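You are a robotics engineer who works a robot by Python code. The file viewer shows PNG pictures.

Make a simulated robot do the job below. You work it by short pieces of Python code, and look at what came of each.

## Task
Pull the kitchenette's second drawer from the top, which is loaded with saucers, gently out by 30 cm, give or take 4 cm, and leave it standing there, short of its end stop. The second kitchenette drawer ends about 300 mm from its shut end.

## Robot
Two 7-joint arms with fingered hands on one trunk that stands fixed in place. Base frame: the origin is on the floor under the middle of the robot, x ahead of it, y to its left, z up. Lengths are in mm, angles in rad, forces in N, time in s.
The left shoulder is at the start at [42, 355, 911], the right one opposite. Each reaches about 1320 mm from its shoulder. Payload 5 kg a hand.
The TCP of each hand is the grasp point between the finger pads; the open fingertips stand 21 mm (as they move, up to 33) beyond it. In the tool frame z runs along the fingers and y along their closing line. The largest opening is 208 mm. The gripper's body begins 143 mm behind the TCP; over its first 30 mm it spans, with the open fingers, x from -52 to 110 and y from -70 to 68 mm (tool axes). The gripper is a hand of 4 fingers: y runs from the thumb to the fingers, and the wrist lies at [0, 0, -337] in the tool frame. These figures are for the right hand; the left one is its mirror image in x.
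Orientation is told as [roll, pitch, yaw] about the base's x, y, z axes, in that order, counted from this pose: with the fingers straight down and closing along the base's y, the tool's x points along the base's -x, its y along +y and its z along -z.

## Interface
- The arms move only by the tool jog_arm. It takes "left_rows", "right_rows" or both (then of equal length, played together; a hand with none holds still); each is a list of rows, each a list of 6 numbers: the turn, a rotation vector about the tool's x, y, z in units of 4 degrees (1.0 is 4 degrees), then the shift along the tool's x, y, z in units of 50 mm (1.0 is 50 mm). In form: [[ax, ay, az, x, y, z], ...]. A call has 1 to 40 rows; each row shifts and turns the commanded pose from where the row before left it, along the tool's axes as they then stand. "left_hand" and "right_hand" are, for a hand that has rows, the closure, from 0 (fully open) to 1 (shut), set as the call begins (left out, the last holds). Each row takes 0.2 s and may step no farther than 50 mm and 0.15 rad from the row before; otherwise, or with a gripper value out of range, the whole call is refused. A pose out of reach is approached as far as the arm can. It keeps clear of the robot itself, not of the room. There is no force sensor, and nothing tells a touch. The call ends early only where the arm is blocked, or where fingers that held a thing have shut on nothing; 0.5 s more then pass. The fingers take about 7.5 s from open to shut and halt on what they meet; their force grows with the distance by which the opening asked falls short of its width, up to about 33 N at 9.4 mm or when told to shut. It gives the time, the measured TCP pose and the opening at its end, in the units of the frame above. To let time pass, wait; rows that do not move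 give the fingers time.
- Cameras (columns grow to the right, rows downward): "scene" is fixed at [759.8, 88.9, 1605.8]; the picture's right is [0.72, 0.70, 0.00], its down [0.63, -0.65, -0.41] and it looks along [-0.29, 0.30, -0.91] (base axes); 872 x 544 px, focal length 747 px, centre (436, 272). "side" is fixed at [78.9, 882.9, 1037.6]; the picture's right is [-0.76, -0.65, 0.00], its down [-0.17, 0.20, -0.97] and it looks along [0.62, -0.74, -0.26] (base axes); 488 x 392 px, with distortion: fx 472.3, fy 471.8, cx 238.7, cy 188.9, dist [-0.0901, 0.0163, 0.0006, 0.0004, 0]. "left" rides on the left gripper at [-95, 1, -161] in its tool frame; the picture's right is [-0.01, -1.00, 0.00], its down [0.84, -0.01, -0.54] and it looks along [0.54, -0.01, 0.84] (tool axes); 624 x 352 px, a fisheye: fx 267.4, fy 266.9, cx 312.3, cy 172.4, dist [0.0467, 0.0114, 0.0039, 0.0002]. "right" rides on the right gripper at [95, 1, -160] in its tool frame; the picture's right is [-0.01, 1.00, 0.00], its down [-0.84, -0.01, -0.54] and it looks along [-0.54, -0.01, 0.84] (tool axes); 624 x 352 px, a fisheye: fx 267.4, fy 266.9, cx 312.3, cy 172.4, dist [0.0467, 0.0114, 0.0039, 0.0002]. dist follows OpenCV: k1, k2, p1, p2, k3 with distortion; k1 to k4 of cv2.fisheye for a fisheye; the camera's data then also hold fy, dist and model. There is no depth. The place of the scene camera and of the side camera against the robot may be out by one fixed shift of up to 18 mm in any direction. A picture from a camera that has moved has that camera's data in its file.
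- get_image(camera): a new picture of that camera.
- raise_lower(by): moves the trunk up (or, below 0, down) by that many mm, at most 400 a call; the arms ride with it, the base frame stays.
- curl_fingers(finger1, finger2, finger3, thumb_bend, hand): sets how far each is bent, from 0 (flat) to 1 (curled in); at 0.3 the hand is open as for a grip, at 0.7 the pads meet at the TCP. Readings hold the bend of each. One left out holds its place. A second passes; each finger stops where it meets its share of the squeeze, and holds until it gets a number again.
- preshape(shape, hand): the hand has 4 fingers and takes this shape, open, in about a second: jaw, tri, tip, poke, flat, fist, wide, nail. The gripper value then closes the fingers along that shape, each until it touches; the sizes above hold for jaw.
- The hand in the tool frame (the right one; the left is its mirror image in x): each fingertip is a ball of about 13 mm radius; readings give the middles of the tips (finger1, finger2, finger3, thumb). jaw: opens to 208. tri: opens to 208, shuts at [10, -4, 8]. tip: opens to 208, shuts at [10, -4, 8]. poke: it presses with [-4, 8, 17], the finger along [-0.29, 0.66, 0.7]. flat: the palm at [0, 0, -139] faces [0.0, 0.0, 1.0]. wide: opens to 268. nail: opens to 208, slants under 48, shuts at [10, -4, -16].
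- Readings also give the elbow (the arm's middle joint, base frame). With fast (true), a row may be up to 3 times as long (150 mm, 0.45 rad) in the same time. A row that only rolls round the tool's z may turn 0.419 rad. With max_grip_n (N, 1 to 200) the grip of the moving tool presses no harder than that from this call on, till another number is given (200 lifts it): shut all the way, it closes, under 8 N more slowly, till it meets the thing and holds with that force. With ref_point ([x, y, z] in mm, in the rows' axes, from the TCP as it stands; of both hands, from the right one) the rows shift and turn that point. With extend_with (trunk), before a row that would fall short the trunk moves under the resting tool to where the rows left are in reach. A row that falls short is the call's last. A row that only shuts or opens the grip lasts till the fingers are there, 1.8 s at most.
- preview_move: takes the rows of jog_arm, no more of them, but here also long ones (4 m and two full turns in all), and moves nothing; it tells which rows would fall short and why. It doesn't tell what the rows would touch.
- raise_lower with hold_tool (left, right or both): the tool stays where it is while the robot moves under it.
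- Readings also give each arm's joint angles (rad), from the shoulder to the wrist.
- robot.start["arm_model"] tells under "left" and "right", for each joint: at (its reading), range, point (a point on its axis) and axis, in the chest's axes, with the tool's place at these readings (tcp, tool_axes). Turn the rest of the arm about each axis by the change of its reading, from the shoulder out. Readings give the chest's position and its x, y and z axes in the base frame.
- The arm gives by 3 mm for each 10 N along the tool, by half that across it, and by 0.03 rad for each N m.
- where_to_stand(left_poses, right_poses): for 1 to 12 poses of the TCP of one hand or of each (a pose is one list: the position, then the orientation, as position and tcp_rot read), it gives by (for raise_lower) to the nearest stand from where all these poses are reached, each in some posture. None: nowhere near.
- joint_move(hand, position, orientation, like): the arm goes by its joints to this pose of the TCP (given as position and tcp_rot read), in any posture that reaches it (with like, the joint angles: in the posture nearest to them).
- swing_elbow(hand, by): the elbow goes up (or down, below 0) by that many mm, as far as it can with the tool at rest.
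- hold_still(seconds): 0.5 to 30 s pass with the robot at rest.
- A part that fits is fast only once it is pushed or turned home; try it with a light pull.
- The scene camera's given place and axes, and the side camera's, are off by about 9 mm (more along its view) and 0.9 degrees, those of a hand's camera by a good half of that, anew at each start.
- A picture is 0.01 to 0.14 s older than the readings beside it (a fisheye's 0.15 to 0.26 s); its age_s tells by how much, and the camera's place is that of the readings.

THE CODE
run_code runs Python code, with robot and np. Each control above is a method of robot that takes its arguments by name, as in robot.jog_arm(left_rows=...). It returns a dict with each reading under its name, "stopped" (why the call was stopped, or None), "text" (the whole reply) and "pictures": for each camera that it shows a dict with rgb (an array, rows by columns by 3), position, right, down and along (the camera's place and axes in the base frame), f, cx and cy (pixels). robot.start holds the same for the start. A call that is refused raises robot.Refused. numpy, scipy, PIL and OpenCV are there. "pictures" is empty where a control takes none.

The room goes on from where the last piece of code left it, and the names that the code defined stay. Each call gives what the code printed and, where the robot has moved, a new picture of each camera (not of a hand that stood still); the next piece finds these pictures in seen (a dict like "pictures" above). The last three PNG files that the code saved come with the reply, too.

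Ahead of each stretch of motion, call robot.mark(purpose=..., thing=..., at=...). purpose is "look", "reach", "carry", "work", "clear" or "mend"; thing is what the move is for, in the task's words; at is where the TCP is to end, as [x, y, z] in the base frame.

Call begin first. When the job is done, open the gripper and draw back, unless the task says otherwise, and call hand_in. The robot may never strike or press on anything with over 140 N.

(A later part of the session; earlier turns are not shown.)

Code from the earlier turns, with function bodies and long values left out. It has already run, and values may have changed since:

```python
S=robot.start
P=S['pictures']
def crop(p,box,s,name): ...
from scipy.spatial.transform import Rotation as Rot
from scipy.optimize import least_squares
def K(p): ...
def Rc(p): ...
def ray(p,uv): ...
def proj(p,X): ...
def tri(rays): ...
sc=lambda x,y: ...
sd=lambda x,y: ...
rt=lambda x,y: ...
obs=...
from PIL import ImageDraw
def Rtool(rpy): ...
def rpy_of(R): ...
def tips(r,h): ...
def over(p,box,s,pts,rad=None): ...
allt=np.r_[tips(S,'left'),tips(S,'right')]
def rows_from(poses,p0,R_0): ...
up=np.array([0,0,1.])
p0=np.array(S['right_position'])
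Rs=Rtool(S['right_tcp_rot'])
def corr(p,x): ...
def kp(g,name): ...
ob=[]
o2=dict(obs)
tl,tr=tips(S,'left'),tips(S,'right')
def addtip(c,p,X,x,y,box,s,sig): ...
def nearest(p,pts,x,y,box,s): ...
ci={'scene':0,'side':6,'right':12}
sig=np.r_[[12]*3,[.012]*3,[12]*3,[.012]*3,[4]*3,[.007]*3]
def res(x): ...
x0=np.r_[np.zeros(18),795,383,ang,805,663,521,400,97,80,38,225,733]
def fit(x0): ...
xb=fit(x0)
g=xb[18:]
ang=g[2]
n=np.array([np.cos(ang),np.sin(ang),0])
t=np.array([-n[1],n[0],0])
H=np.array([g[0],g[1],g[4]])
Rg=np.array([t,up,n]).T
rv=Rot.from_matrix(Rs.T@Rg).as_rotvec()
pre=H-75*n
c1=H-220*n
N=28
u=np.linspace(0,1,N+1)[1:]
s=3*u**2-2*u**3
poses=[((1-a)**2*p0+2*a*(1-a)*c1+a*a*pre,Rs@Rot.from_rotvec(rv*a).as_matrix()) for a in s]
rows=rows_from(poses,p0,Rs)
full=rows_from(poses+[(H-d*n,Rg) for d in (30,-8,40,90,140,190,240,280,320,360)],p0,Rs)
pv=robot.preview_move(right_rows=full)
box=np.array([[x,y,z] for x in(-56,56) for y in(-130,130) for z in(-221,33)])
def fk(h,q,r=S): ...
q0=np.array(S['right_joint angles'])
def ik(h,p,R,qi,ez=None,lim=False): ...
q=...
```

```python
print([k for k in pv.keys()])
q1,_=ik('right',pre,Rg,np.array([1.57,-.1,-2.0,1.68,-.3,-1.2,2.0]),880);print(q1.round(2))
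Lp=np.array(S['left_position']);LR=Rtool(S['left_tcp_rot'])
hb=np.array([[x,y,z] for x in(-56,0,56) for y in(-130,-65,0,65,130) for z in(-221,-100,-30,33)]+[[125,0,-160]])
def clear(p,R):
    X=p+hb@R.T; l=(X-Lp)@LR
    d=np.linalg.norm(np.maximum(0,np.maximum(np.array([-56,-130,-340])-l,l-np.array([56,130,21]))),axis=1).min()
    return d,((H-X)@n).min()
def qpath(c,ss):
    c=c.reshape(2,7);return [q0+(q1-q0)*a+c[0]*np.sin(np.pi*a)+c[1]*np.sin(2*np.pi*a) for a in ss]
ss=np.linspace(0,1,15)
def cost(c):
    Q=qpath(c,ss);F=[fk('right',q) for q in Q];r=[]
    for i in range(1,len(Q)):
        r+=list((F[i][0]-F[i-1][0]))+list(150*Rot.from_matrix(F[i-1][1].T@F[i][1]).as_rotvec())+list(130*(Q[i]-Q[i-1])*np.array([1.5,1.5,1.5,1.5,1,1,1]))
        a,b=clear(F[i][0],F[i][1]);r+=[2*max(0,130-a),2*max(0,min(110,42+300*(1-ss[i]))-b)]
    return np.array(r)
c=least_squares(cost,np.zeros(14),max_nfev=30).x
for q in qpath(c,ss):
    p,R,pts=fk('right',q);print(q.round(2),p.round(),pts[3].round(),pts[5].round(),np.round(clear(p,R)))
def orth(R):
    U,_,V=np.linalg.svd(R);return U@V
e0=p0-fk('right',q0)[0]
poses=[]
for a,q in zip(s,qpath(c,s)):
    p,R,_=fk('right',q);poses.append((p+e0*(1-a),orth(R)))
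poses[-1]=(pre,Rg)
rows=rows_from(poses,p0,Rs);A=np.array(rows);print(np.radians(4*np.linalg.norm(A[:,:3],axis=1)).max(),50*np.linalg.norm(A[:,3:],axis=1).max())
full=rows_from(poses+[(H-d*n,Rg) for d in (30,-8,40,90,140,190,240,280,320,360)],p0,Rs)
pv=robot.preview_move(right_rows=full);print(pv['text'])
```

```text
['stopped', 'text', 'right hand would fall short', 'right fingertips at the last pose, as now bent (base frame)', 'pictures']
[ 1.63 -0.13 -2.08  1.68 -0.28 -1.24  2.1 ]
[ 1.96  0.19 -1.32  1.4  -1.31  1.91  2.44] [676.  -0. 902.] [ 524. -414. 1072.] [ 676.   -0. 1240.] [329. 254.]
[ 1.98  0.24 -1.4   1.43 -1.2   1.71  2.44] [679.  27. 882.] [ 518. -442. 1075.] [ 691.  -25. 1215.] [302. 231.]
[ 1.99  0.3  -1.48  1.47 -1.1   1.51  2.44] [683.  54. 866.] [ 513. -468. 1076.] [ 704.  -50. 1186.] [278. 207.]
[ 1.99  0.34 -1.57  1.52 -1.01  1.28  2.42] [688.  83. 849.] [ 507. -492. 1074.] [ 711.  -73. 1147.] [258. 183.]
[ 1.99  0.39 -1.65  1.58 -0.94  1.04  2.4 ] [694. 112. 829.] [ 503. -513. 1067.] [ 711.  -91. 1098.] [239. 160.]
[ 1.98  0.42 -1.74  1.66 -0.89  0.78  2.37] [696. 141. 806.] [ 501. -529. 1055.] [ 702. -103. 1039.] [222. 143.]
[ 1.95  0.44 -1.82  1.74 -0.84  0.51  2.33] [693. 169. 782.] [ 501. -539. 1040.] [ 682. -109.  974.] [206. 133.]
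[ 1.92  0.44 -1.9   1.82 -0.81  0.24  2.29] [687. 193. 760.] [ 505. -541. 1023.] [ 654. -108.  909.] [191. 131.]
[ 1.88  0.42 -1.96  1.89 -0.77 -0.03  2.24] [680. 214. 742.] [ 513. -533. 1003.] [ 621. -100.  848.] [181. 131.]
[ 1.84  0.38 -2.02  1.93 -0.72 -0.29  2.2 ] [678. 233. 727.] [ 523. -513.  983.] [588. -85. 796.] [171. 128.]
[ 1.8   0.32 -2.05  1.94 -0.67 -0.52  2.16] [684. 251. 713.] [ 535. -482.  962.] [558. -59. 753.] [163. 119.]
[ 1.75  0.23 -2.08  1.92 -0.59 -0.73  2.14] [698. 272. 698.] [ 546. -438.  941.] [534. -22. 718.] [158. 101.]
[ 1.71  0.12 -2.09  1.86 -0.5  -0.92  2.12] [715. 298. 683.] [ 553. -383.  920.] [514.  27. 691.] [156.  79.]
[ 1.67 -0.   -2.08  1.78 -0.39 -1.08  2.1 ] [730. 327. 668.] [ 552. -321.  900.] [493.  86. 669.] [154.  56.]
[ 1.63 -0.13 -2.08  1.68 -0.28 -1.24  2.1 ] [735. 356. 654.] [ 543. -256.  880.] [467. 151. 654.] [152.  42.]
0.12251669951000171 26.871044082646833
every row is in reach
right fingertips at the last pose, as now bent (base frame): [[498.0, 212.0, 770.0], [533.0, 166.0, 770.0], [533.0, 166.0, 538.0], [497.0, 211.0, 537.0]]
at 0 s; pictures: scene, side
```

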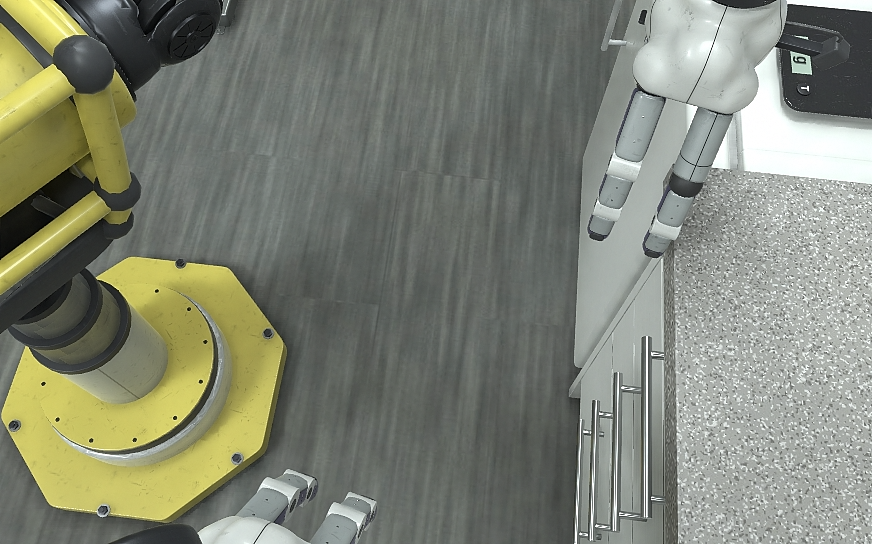

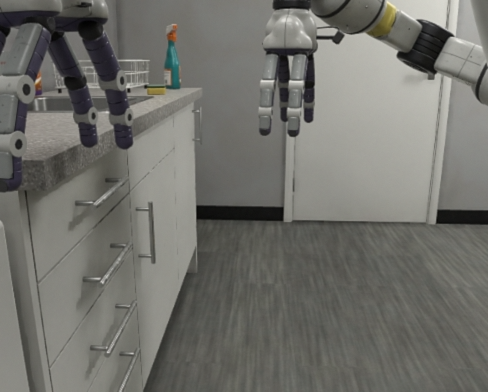

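```python
robot.mark(purpose='reach',thing='handle of the second drawer from the top',at=[float(v) for v in pre])
r1=robot.jog_arm(right_rows=rows,right_hand=0.8);print(r1['text'])
cmd=(pre.copy(),Rg.copy());print(pre,rpy_of(Rg))
```

```text
time: 7.8
left_position: [605.9, 605.6, 927.8]
left_tcp_rot: [-0.001, -0.001, 0.43]
left_finger_gap: 208.0
left_shape: jaw
left_bend: [0.3, 0.3, 0.3, 0.3]
left_fingertips: [[-28.6, 117.0, 7.7], [29.5, 117.1, 7.6], [28.8, -116.4, 8.1], [-28.7, -116.6, 8.4]]
left_joint angles: [-0.124, 2.309, 0.351, 1.676, -0.85, 1.555, -0.829]
left_elbow: [150.8, 722.5, 1248.6]
right_position: [735.0, 357.1, 653.6]
right_tcp_rot: [1.571, 0.0, -0.918]
right_finger_gap: 41.7
right_shape: jaw
right_bend: [0.62, 0.62, 0.62, 0.62]
right_fingertips: [[29.3, 34.1, 7.9], [-29.1, 34.0, 8.1], [-29.6, -33.4, 9.2], [30.1, -33.7, 9.4]]
right_joint angles: [1.504, -0.072, -1.951, 1.681, -0.347, -1.189, 1.943]
right_elbow: [538.4, -284.7, 820.1]
right joints allow a turn about the tool's z of: [2.618, -1.047]
trunk travel left (down, up): [-290.0, 331.0]
chest position: [22.6, 0.3, 912.7]
chest axes: [[0.9962, 0.0, -0.0869], [0.0, 1.0, 0.0], [0.0869, 0.0, 0.9962]]
[734.73359669 355.78627646 653.9325451 ] [ 1.57079633  0.         -0.91917815]
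at 8 s; pictures: scene, right, side
```

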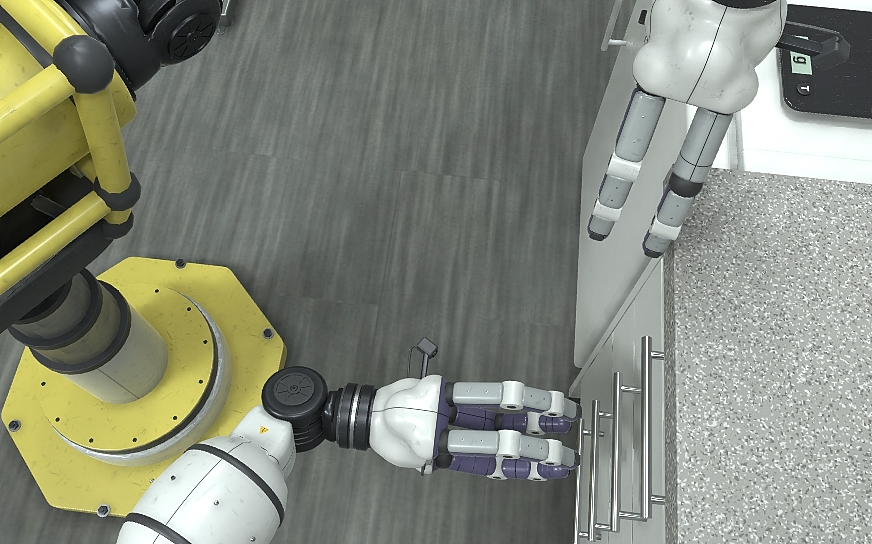

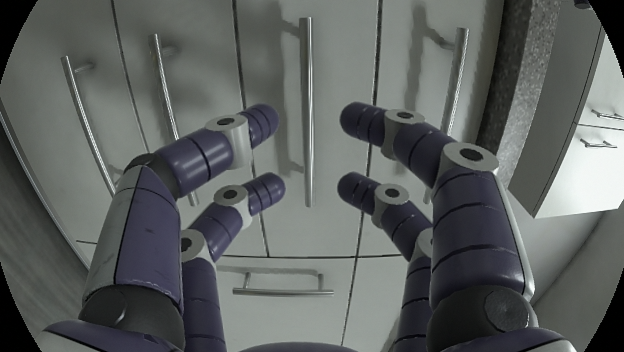

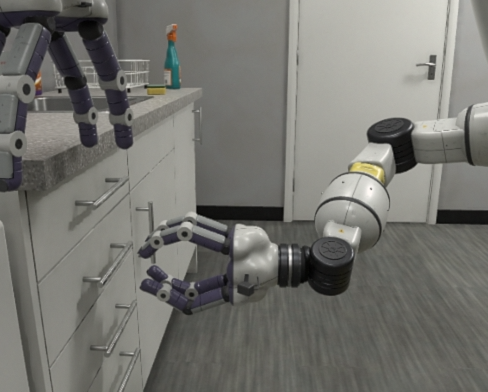

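```python
P1=dict(seen)
names=['h%d%s'%(i,s_) for i in(1,2,3,4) for s_ in'LR']+['b%d%s'%(i,s_) for i in(1,2,3,4) for s_ in'LR']+['c12R','c12L']
def over2(c,p,box,s,r,x,extra=None):
    pc=corr(p,x[ci[c]:ci[c]+6]);im=over(pc,box,s,tips(r,'right'),13);d=ImageDraw.Draw(im)
    for uv in proj(pc,[kp(x[18:],k) for k in names] if extra is None else extra):
        a,b=(uv[0]+.5-box[0])*s,(uv[1]+.5-box[1])*s;d.ellipse([a-3,b-3,a+3,b+3],outline=(0,255,0))
    return im
over2('scene',P1['scene'],(490,320,690,544),5,r1,xb).save('a.png')
over2('side',P1['side'],(60,160,260,380),5,r1,xb).save('b.png')
over2('right',P1['right'],(130,0,490,280),4,r1,xb).save('c.png')
```

```text
at 8 s; pictures: a.png, b.png, c.png
```

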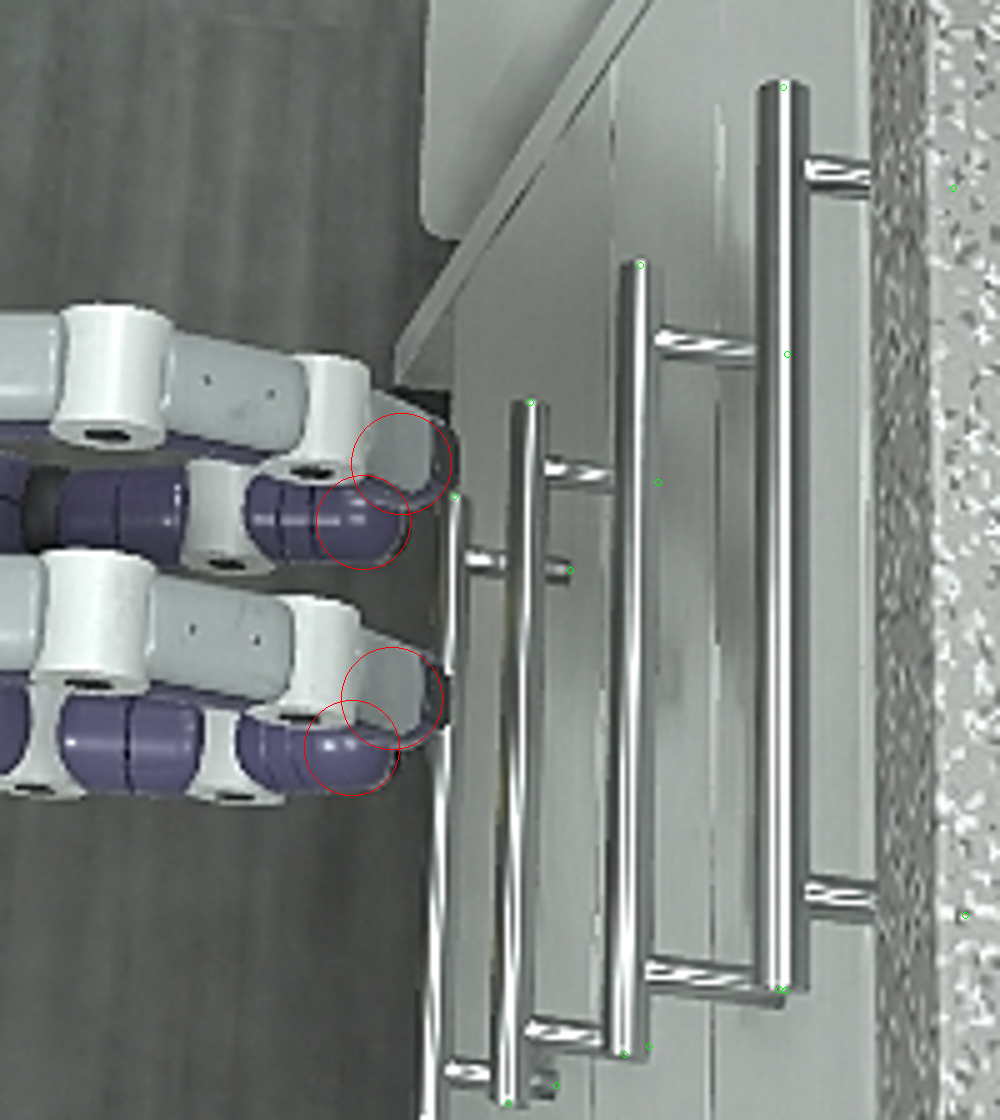

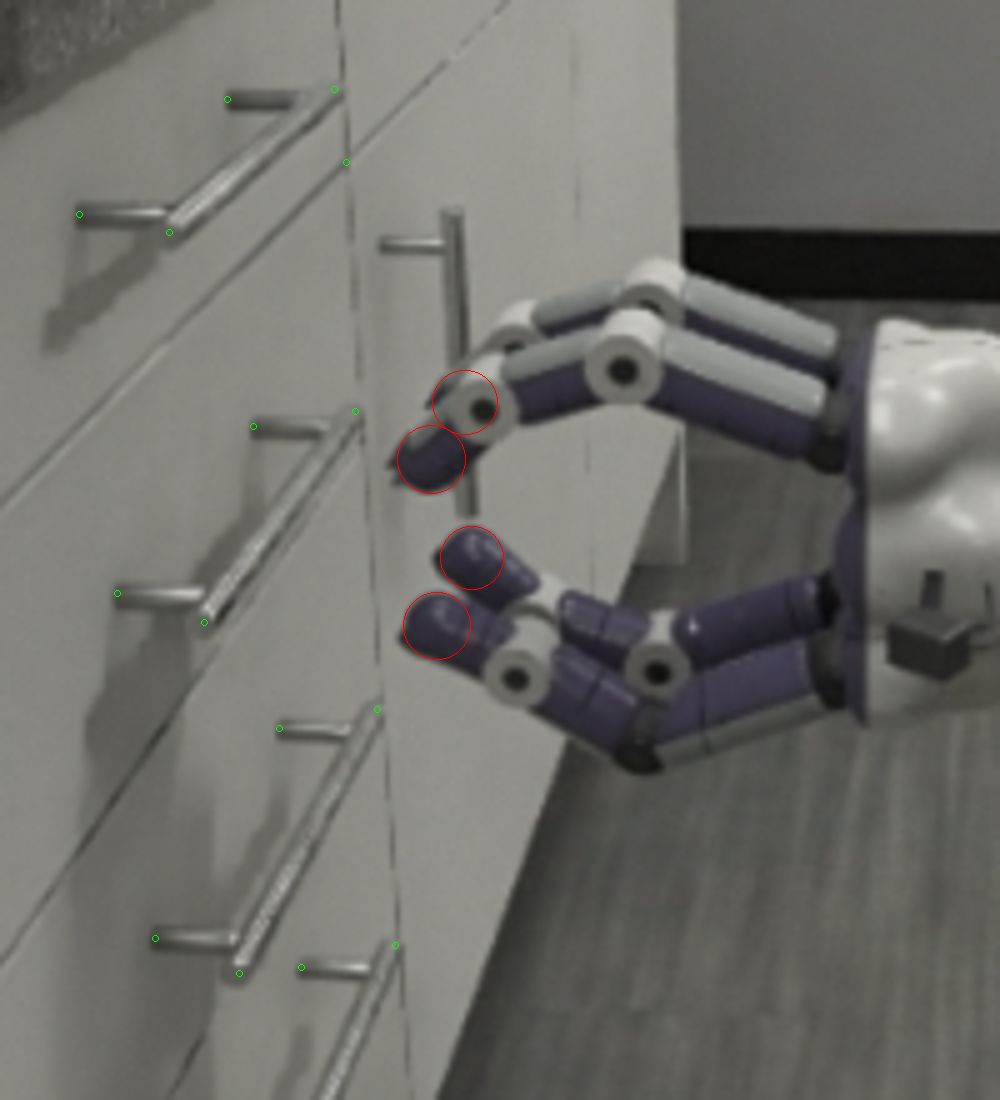

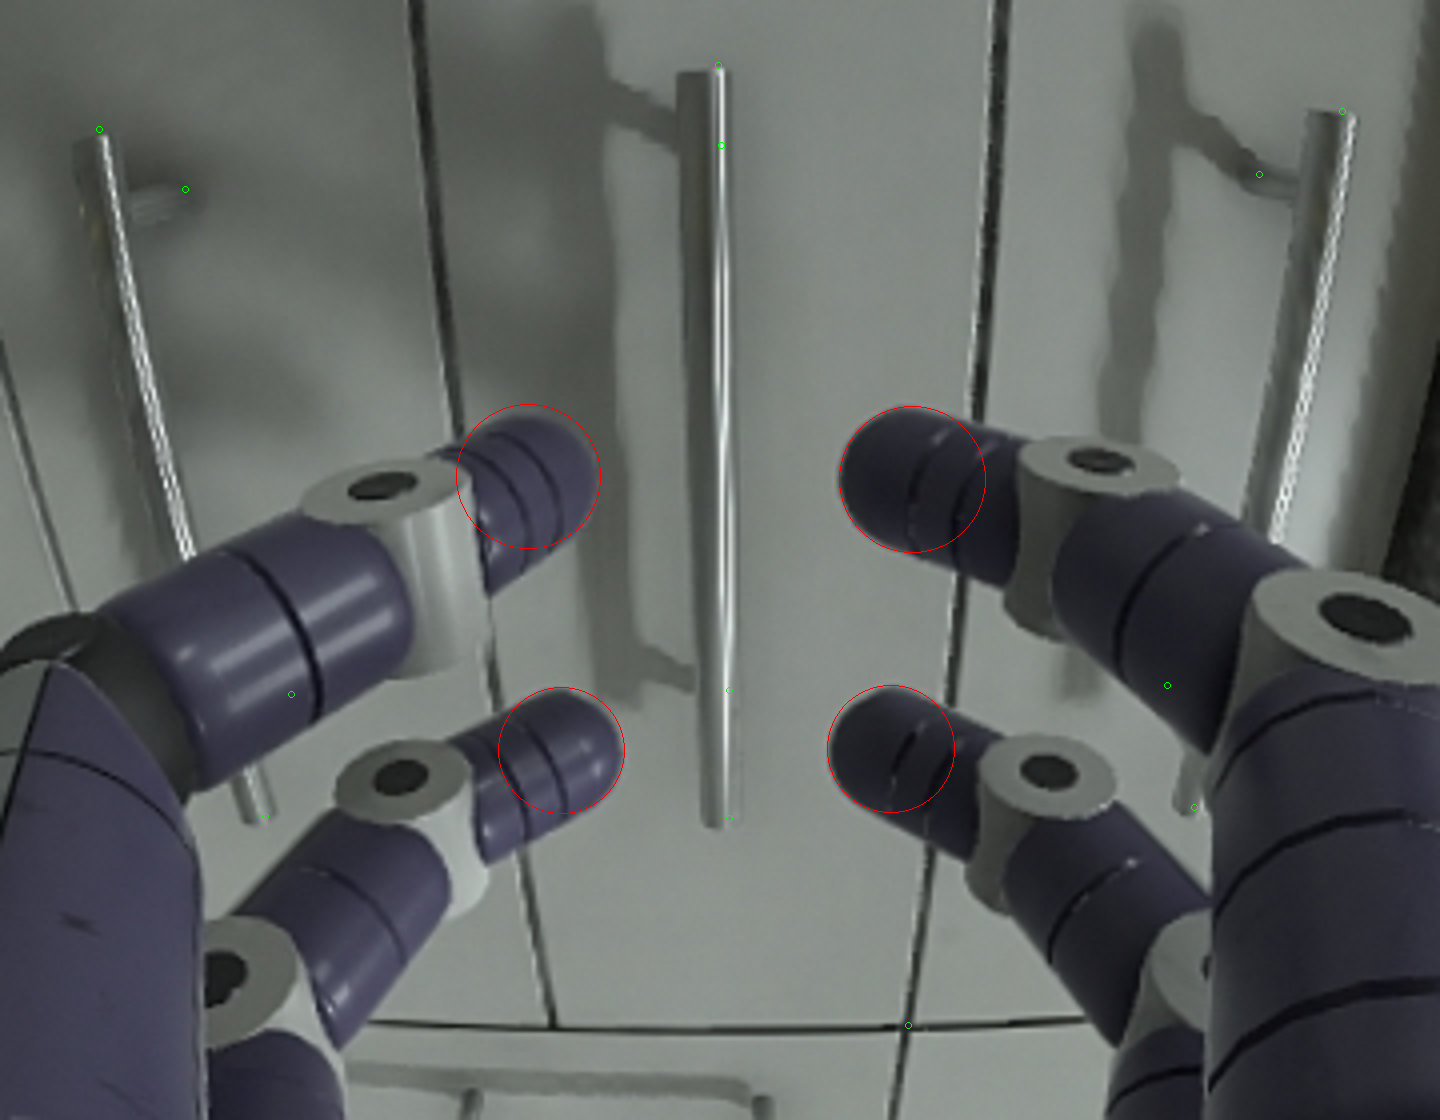

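```python
t1=tips(r1,'right')
for k,(x,y) in {'h2L':(705,70),'h2R':(719,825),'h1L':(1333,112),'h1R':(1189,812),'h3L':(96,137),'h3R':(259,820),'c12R':(907,1028),'b3L':(180,199),'b1L':(1250,178)}.items():
    ob.append(('right',P1['right'],k,np.array([130+x/4-.5,y/4-.5]),0.8 if k[0]!='b' else 1.5))
for x,y in[(912,480),(892,750),(560,752),(525,484)]: addtip('right',P1['right'],nearest(corr(P1['right'],xb[12:18]),t1,x,y,(130,0),4),x,y,(130,0),4,1.2)
for x,y in[(431,459),(472,558),(437,626)]: addtip('side',P1['side'],nearest(corr(P1['side'],xb[6:12]),t1,x,y,(60,160),5),x,y,(60,160),5,0.7)
for x,y in[(361,522),(349,748),(402,463),(391,698)]: addtip('scene',P1['scene'],nearest(corr(P1['scene'],xb[0:6]),t1,x,y,(490,320),5),x,y,(490,320),5,1.0)
xb=fit(xb)
g=xb[18:];H2=np.array([g[0],g[1],g[4]])
print('handle in tool frame',(H2-np.array(r1['right_position']))@Rtool(r1['right_tcp_rot']))
# long counter edge as a check on the slide direction
pc=corr(P['side'],xb[6:12]);ps=corr(P['scene'],xb[0:6])
def onz(p,uv,z):
    o,d=ray(p,uv);return o+d*(z-o[2])/d[2]
a=onz(ps,(540+672/5-.5,300-.5),890);b=onz(ps,(540+690/5-.5,543),890);print(np.degrees(np.arctan2(*(a-b)[1::-1]))-90)
```

```text
[[  3.4391 -15.6233   0.4854  -0.002    0.0098  -0.0009]
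 [ -1.0904  11.1611 -13.9867  -0.0041   0.004   -0.0003]
 [  2.1073   0.2263  -5.6792  -0.0013   0.0007   0.0001]]
[794.969 401.112   0.649 795.356 651.837 508.668 385.113 100.405  80.479  38.969 243.324 723.732] 37.17346982953372
[0.602 0.427 0.003 0.658 0.676 1.016 1.86  0.4   0.409 0.552 1.213 0.896]
rms 0.5960369101332255
side h1L [-2.3  2.7]
side h2L [-1.5  2.7]
side [680.60544627 511.37465042 919.54530832] [ 1.7 -0.2]
handle in tool frame [-1.46323552 -1.77811933 74.37192422]
37.280088004944886
at 8 s; pictures: none, as the robot has not moved
```

```python
ang=np.radians(37.2);n=np.array([np.cos(ang),np.sin(ang),0]);t=np.array([-n[1],n[0],0]);H=H2;Rg=np.array([t,up,n]).T
G=H+6.5*n
u=np.linspace(0,1,10)[1:];s=3*u**2-2*u**3
rows=rows_from([(cmd[0]+(G-cmd[0])*a,Rg) for a in s],*cmd)
robot.mark(purpose='reach',thing='handle of the second drawer from the top',at=[float(v) for v in G])
r2=robot.jog_arm(right_rows=rows);cmd=(G.copy(),Rg.copy())
print(G,r2['stopped'],r2['right_position'],r2['right_fingertips'])
if r2['stopped'] is None and np.linalg.norm(np.array(r2['right_position'])-G)<4:
    r3=robot.jog_arm(right_rows=[[0]*6],right_hand=1.0);print(r3['text'])
```

```text
[800.14670813 405.04199741 651.83702828] None [800.4, 404.5, 651.9] [[29.3, 34.1, 7.9], [-29.1, 34.0, 8.1], [-29.6, -33.4, 9.2], [30.1, -33.7, 9.4]]
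time: 11.9
left_position: [606.2, 605.6, 927.8]
left_tcp_rot: [-0.001, -0.001, 0.43]
left_finger_gap: 208.0
left_shape: jaw
left_bend: [0.3, 0.3, 0.3, 0.3]
left_fingertips: [[-28.6, 117.0, 7.7], [29.5, 117.1, 7.6], [28.8, -116.4, 8.1], [-28.7, -116.6, 8.4]]
left_joint angles: [-0.122, 2.309, 0.353, 1.674, -0.85, 1.555, -0.829]
left_elbow: [148.5, 720.4, 1249.3]
right_position: [802.5, 405.3, 650.1]
right_tcp_rot: [1.569, 0.0, -0.929]
right_finger_gap: 0.1
right_shape: jaw
right_bend: [0.72, 0.71, 0.71, 0.72]
right_fingertips: [[29.3, 7.1, 4.9], [-29.8, 9.6, 7.0], [-29.2, -7.5, 5.7], [30.2, -8.9, 7.1]]
right_joint angles: [1.496, -0.162, -1.934, 1.438, -0.335, -1.045, 1.977]
right_elbow: [534.1, -237.2, 818.1]
right joints allow a turn about the tool's z of: [2.094, -0.698]
trunk travel left (down, up): [-290.0, 331.0]
chest position: [23.0, 0.3, 912.2]
chest axes: [[0.9962, 0.0001, -0.0876], [-0.0001, 1.0, -0.0002], [0.0876, 0.0002, 0.9962]]
at 12 s; pictures: scene, right, side
```

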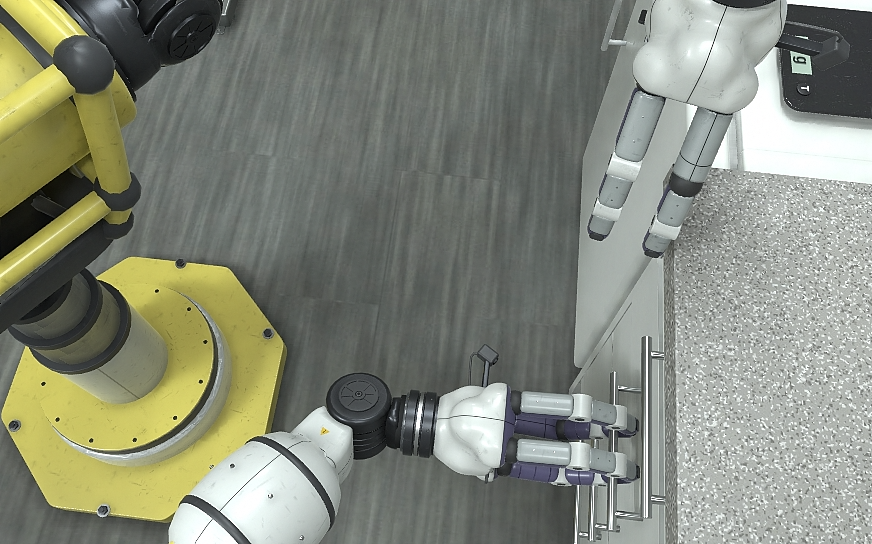

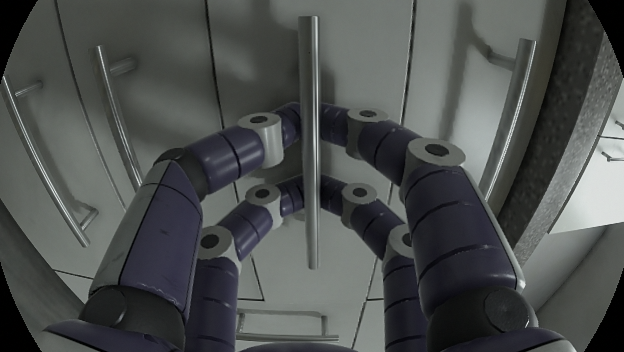

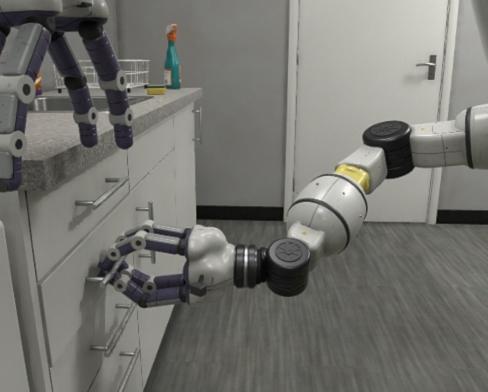

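```python
P3=dict(seen)
E=G-278*n
u=np.linspace(0,1,41)[1:];s=3*u**2-2*u**3
rows=rows_from([(G+(E-G)*a,Rg) for a in s],*cmd)
pv=robot.preview_move(right_rows=rows);print(pv['text'])
if pv['text'].startswith('every row'):
    robot.mark(purpose='work',thing='second drawer from the top',at=[float(v) for v in E])
    r4=robot.jog_arm(right_rows=rows);cmd=(E.copy(),Rg.copy());print(E,r4['text'])
    print('moved',(np.array(r4['right_position'])-r3['right_position'])@Rg)
```

```text
every row is in reach
right fingertips at the last pose, as now bent (base frame): [[566.0, 264.0, 659.0], [602.0, 219.0, 662.0], [601.0, 218.0, 644.0], [566.0, 266.0, 643.0]]
[578.71139092 236.96344348 651.83702828] time: 20.1
left_position: [605.9, 605.4, 927.9]
left_tcp_rot: [-0.001, -0.001, 0.43]
left_finger_gap: 208.0
left_shape: jaw
left_bend: [0.3, 0.3, 0.3, 0.3]
left_fingertips: [[-28.6, 117.0, 7.7], [29.5, 117.1, 7.6], [28.8, -116.4, 8.1], [-28.7, -116.6, 8.4]]
left_joint angles: [-0.124, 2.309, 0.353, 1.676, -0.85, 1.555, -0.829]
left_elbow: [148.5, 720.4, 1249.3]
right_position: [580.2, 238.0, 652.3]
right_tcp_rot: [1.571, 0.001, -0.926]
right_finger_gap: 0.1
right_shape: jaw
right_bend: [0.72, 0.71, 0.71, 0.7]
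right_fingertips: [[29.1, 5.8, 6.0], [-28.7, 9.9, 8.4], [-29.1, -7.9, 6.9], [30.2, -8.9, 7.1]]
right_joint angles: [1.47, 0.052, -2.037, 2.133, -0.435, -1.543, 1.855]
right_elbow: [542.3, -349.6, 799.4]
right joints allow a turn about the tool's z of: [3.142, -1.396]
trunk travel left (down, up): [-290.0, 331.0]
chest position: [22.6, 0.2, 912.8]
chest axes: [[0.9962, 0.0, -0.0868], [0.0, 1.0, 0.0001], [0.0868, 0.0, 0.9962]]
moved [   1.14292795    2.2        -278.21803269]
at 20 s; pictures: scene, right, side
```

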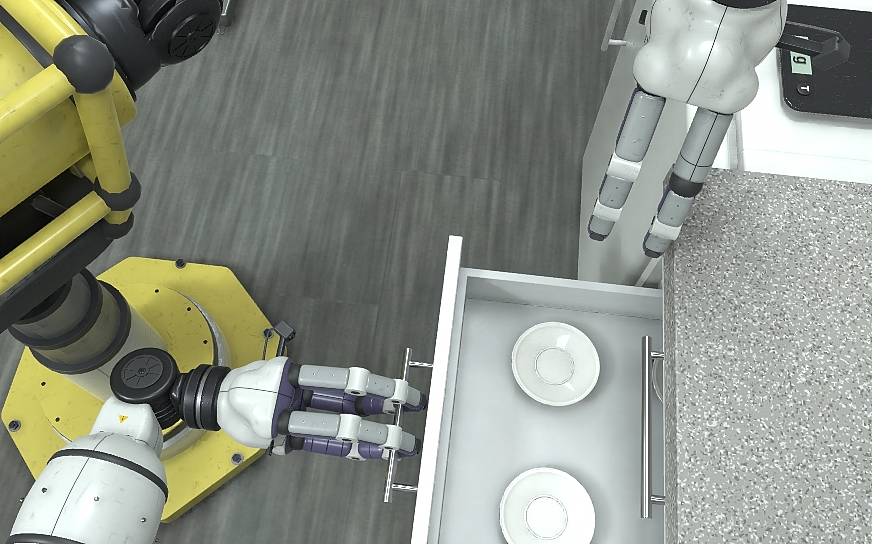

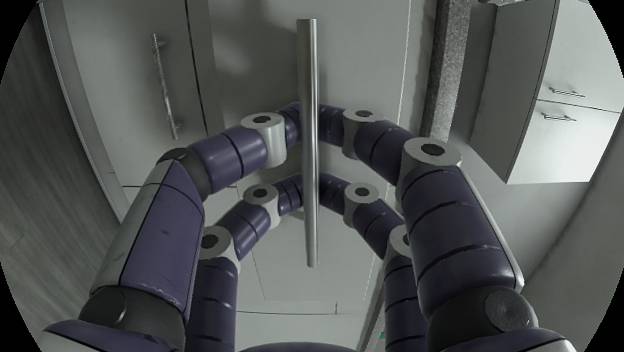

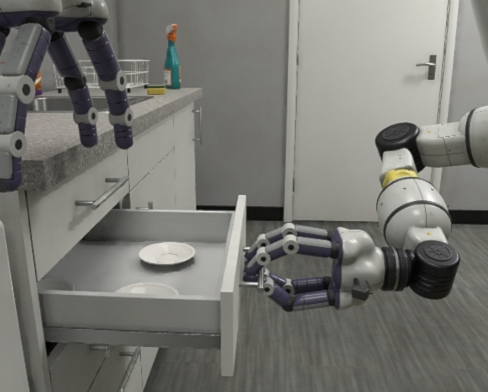

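```python
P4=dict(seen)
ex=[kp(xb[18:],k)-278*n for k in('h2L','h2R','b2L','b2R','c12L','c12R')]
over2('scene',P4['scene'],(340,220,500,520),4,r4,xb,ex).save('a.png')
for uv,k in(((408,348),'h2L'),((386.5,501),'h2R')): print(k,(onz(ps,uv,H[2])-kp(xb[18:],k))@Rg)
L=robot.get_image(camera='left')['pictures']['left']
crop(L,(280,140,520,352),5,'b.png')
for d,side_ in((80,0),(100,0),(110,40),(130,60)):
    print(d,side_,robot.preview_move(right_rows=rows_from([(E-45*n,Rg),(E-d*n-side_*t,Rg)],*cmd))['text'].split('\n')[0])
for uv in((118,190),(117,222),(85,62)):
    o,d=ray(ps,uv);print(uv,[(o+d*(z-o[2])/d[2]).round() for z in(650,750,850,950,1050)])
```

```text
h2L [   0.44864286    0.         -281.30407797]
h2R [   1.33741581    0.         -281.2200851 ]
80 0 every row is in reach
100 0 every row is in reach
110 40 every row is in reach
130 60 every row is in reach
(118, 190) [array([ 29., 187., 650.]), array([105., 178., 750.]), array([180., 169., 850.]), array([255., 160., 950.]), array([ 330.,  152., 1050.])]
(117, 222) [array([ 72., 154., 650.]), array([143., 149., 750.]), array([214., 143., 850.]), array([284., 138., 950.]), array([ 355.,  132., 1050.])]
(85, 62) [array([-202.,  292.,  650.]), array([-103.,  272.,  750.]), array([ -4., 253., 850.]), array([ 95., 233., 950.]), array([ 195.,  213., 1050.])]
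at 20 s; pictures: scene, side, a.png, b.png
```

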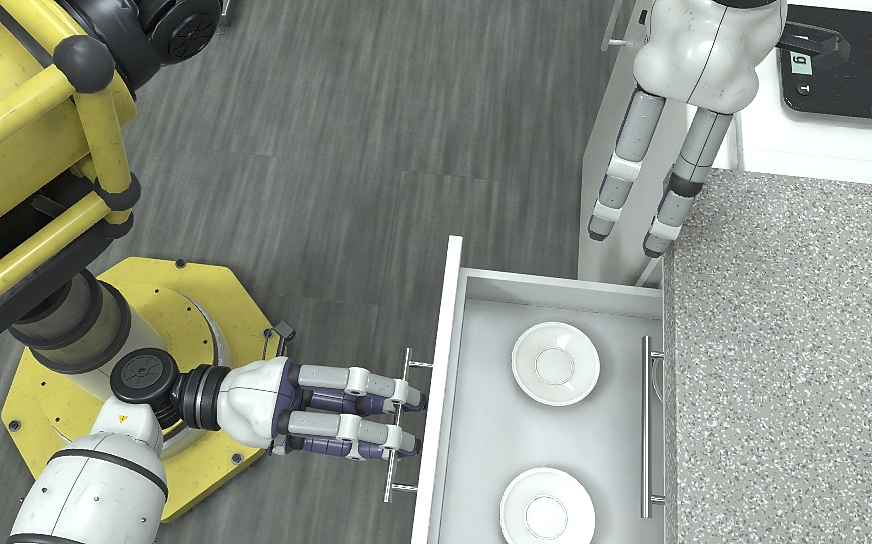

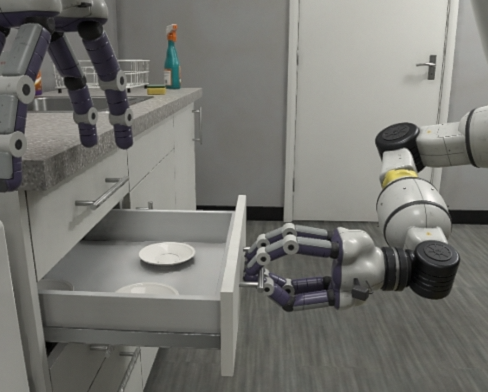

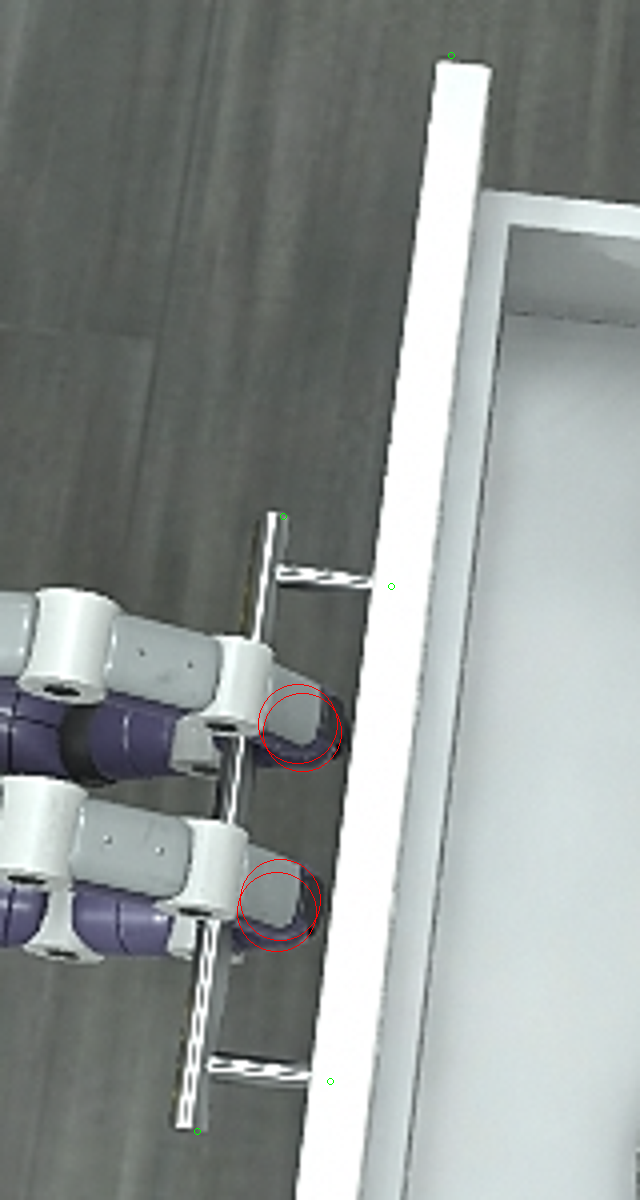

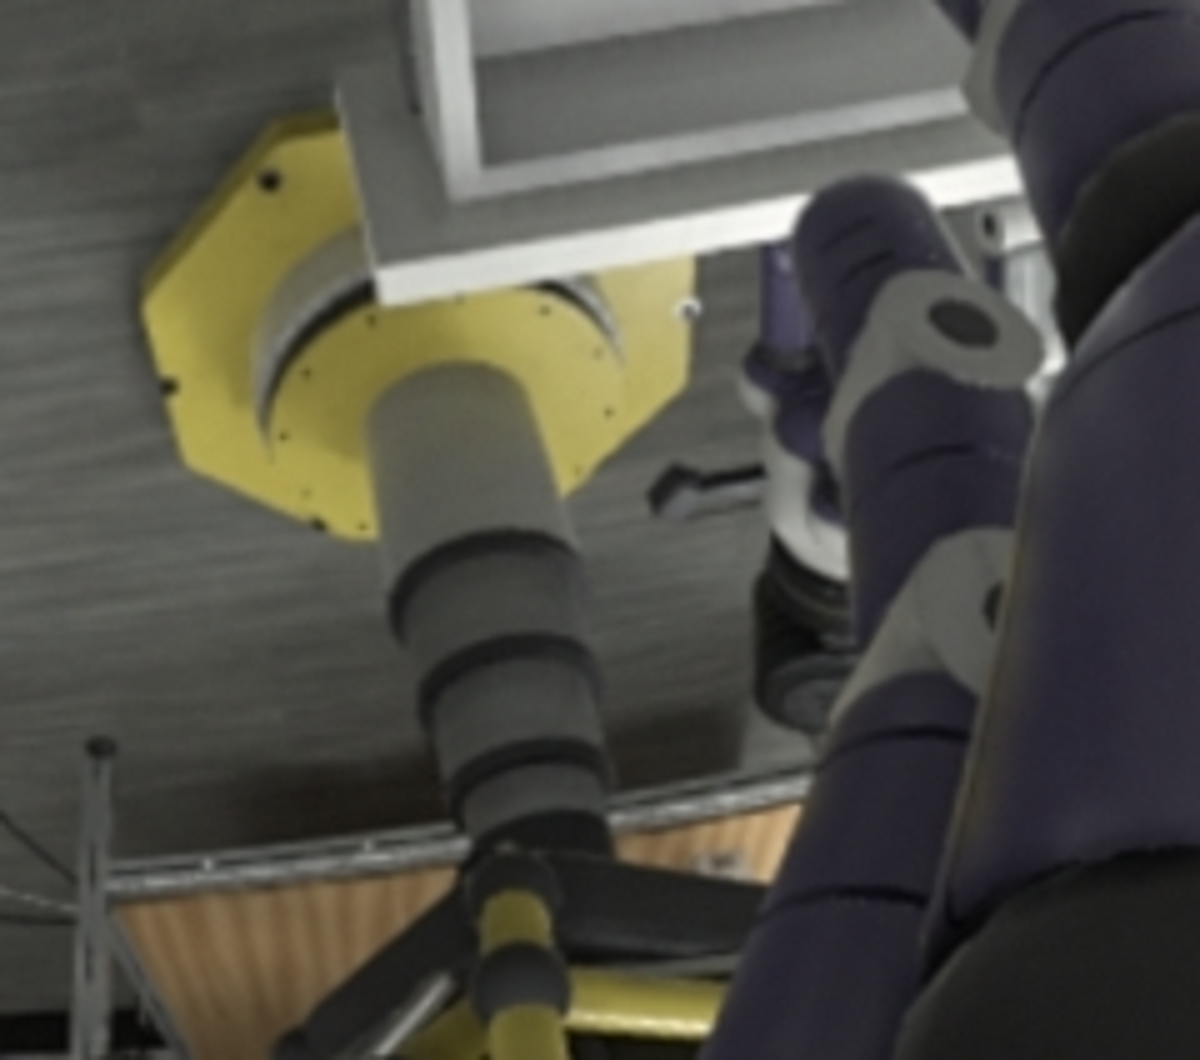

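```python
B=E-100*n
robot.mark(purpose='clear',thing='handle of the second drawer from the top',at=[float(v) for v in B])
r5=robot.jog_arm(right_rows=[[0]*6],right_hand=0.8);print(r5['stopped'],r5['right_finger_gap'],r5['right_fingertips'])
if r5['right_finger_gap']>30:
    u=np.linspace(0,1,13)[1:];s=3*u**2-2*u**3
    r6=robot.jog_arm(right_rows=rows_from([(E+(B-E)*a,Rg) for a in s],*cmd),right_hand=0.4);cmd=(B.copy(),Rg.copy());print(r6['text'])
```

```text
None 42.9 [[29.4, 33.7, 8.2], [-29.3, 33.0, 8.3], [-29.1, -34.1, 8.1], [29.3, -33.7, 7.5]]
time: 24.0
left_position: [605.8, 605.6, 927.8]
left_tcp_rot: [-0.001, -0.001, 0.43]
left_finger_gap: 208.0
left_shape: jaw
left_bend: [0.3, 0.3, 0.3, 0.3]
left_fingertips: [[-28.6, 117.0, 7.7], [29.5, 117.1, 7.6], [28.8, -116.4, 8.1], [-28.7, -116.6, 8.4]]
left_joint angles: [-0.124, 2.309, 0.351, 1.676, -0.85, 1.555, -0.829]
left_elbow: [148.5, 720.4, 1249.3]
right_position: [499.9, 178.1, 652.9]
right_tcp_rot: [1.572, -0.002, -0.926]
right_finger_gap: 124.3
right_shape: jaw
right_bend: [0.46, 0.46, 0.46, 0.47]
right_fingertips: [[28.9, 75.1, 8.2], [-28.8, 75.4, 9.0], [-29.0, -74.6, 7.5], [28.7, -74.0, 7.2]]
right_joint angles: [1.414, 0.089, -2.1, 2.325, -0.532, -1.712, 1.778]
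right_elbow: [534.8, -369.5, 768.5]
right joints allow a turn about the tool's z of: [3.142, -1.571]
trunk travel left (down, up): [-290.0, 331.0]
chest position: [22.5, 0.3, 912.7]
chest axes: [[0.9962, 0.0001, -0.0868], [-0.0001, 1.0, -0.0001], [0.0868, 0.0001, 0.9962]]
at 24 s; pictures: scene, right, side
```

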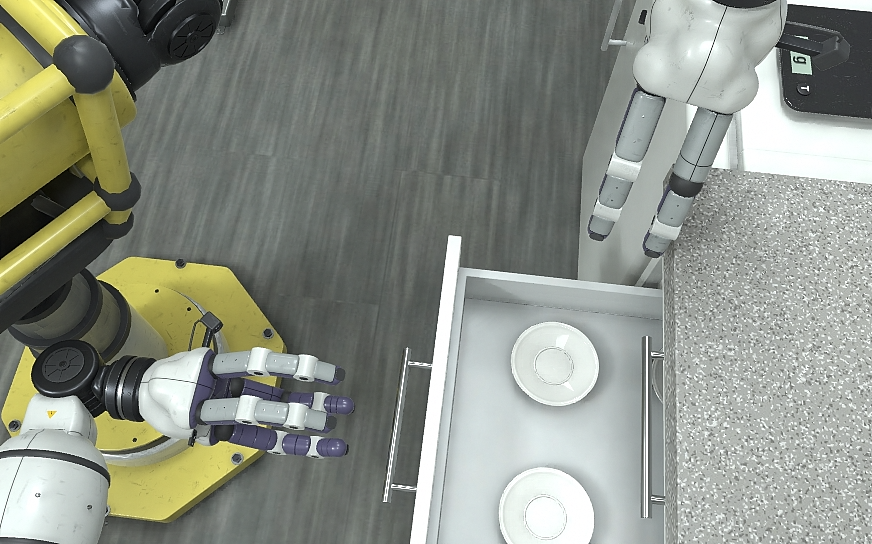

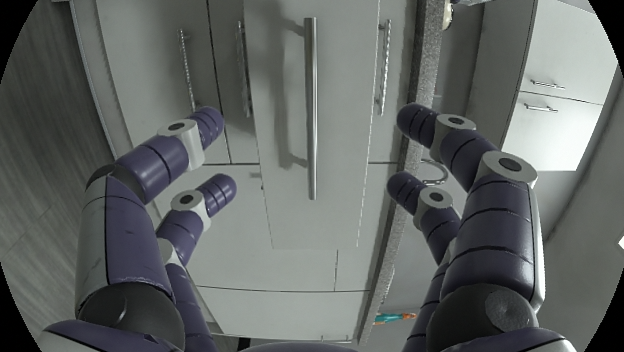

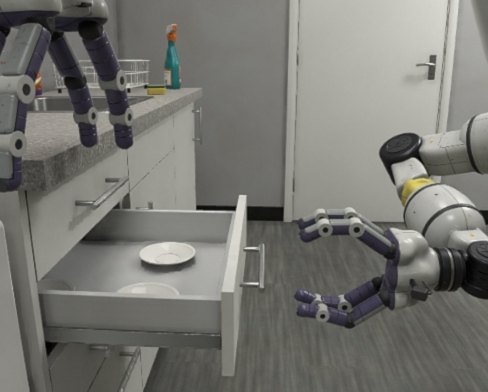

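```python
import time
A0=seen['scene']['rgb'];time.sleep(2)
F=robot.get_image(camera='scene')['pictures']['scene']
for nm,im in(('held',P4['scene']['rgb']),('released',A0),('later',F['rgb'])):
    row=im[258:263,436:456].mean((0,2));lo,hi=row[:4].mean(),row[-4:].mean()
    print(nm,round(456-((row-lo)/(hi-lo)).sum(),2))
for uv,k in(((407,348),'h2L'),((385.5,501),'h2R')): print(k,(onz(ps,uv,H[2])-kp(xb[18:],k))@Rg)
over2('scene',F,(340,220,700,544),3,r6,xb,[kp(xb[18:],k)-282.5*n for k in('h2L','h2R')]+[kp(xb[18:],k) for k in('h1L','h1R')]).save('a.png')
```

```text
held 446.44
released 445.47
later 445.47
h2L [   0.28607557    0.         -282.64013139]
h2R [   1.19042467    0.         -282.44779879]
at 24 s; pictures: a.png
```

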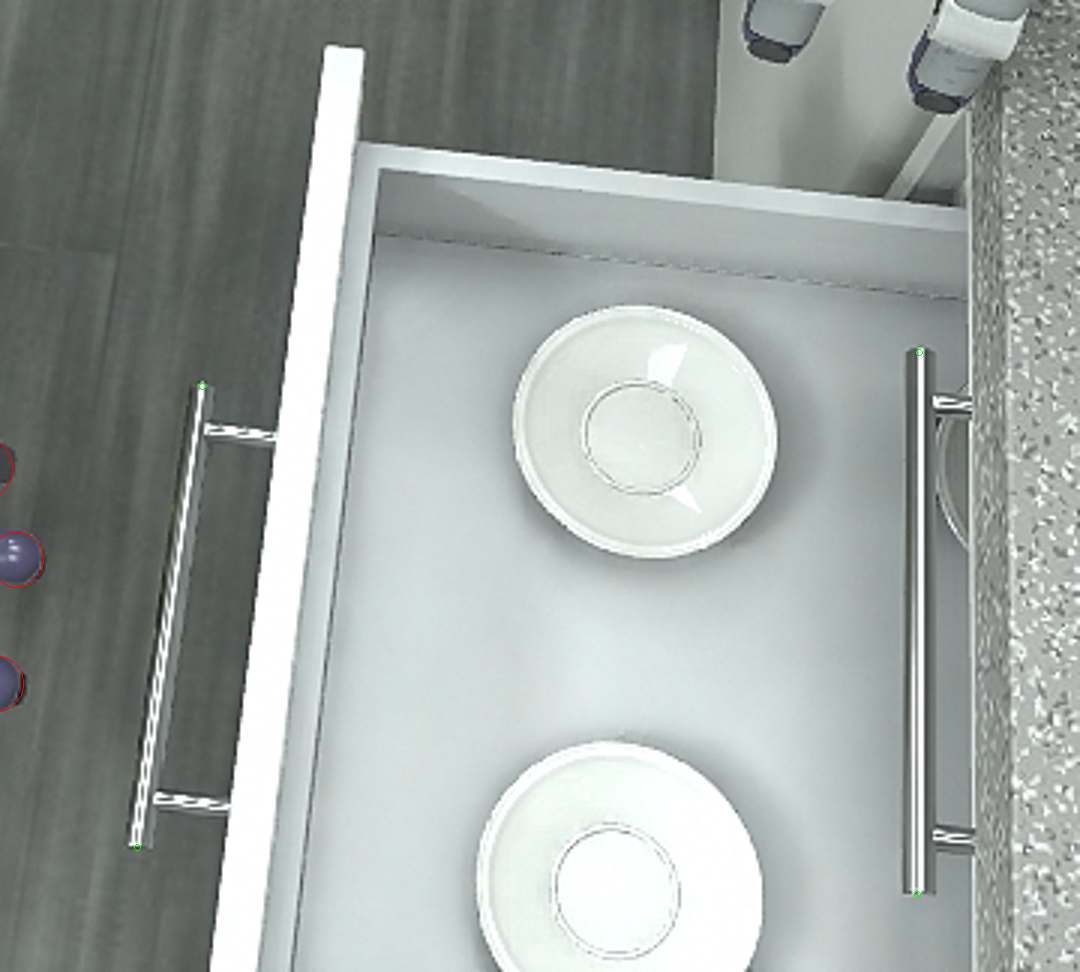

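Request:
hand_in()

```text
Handed in.
```

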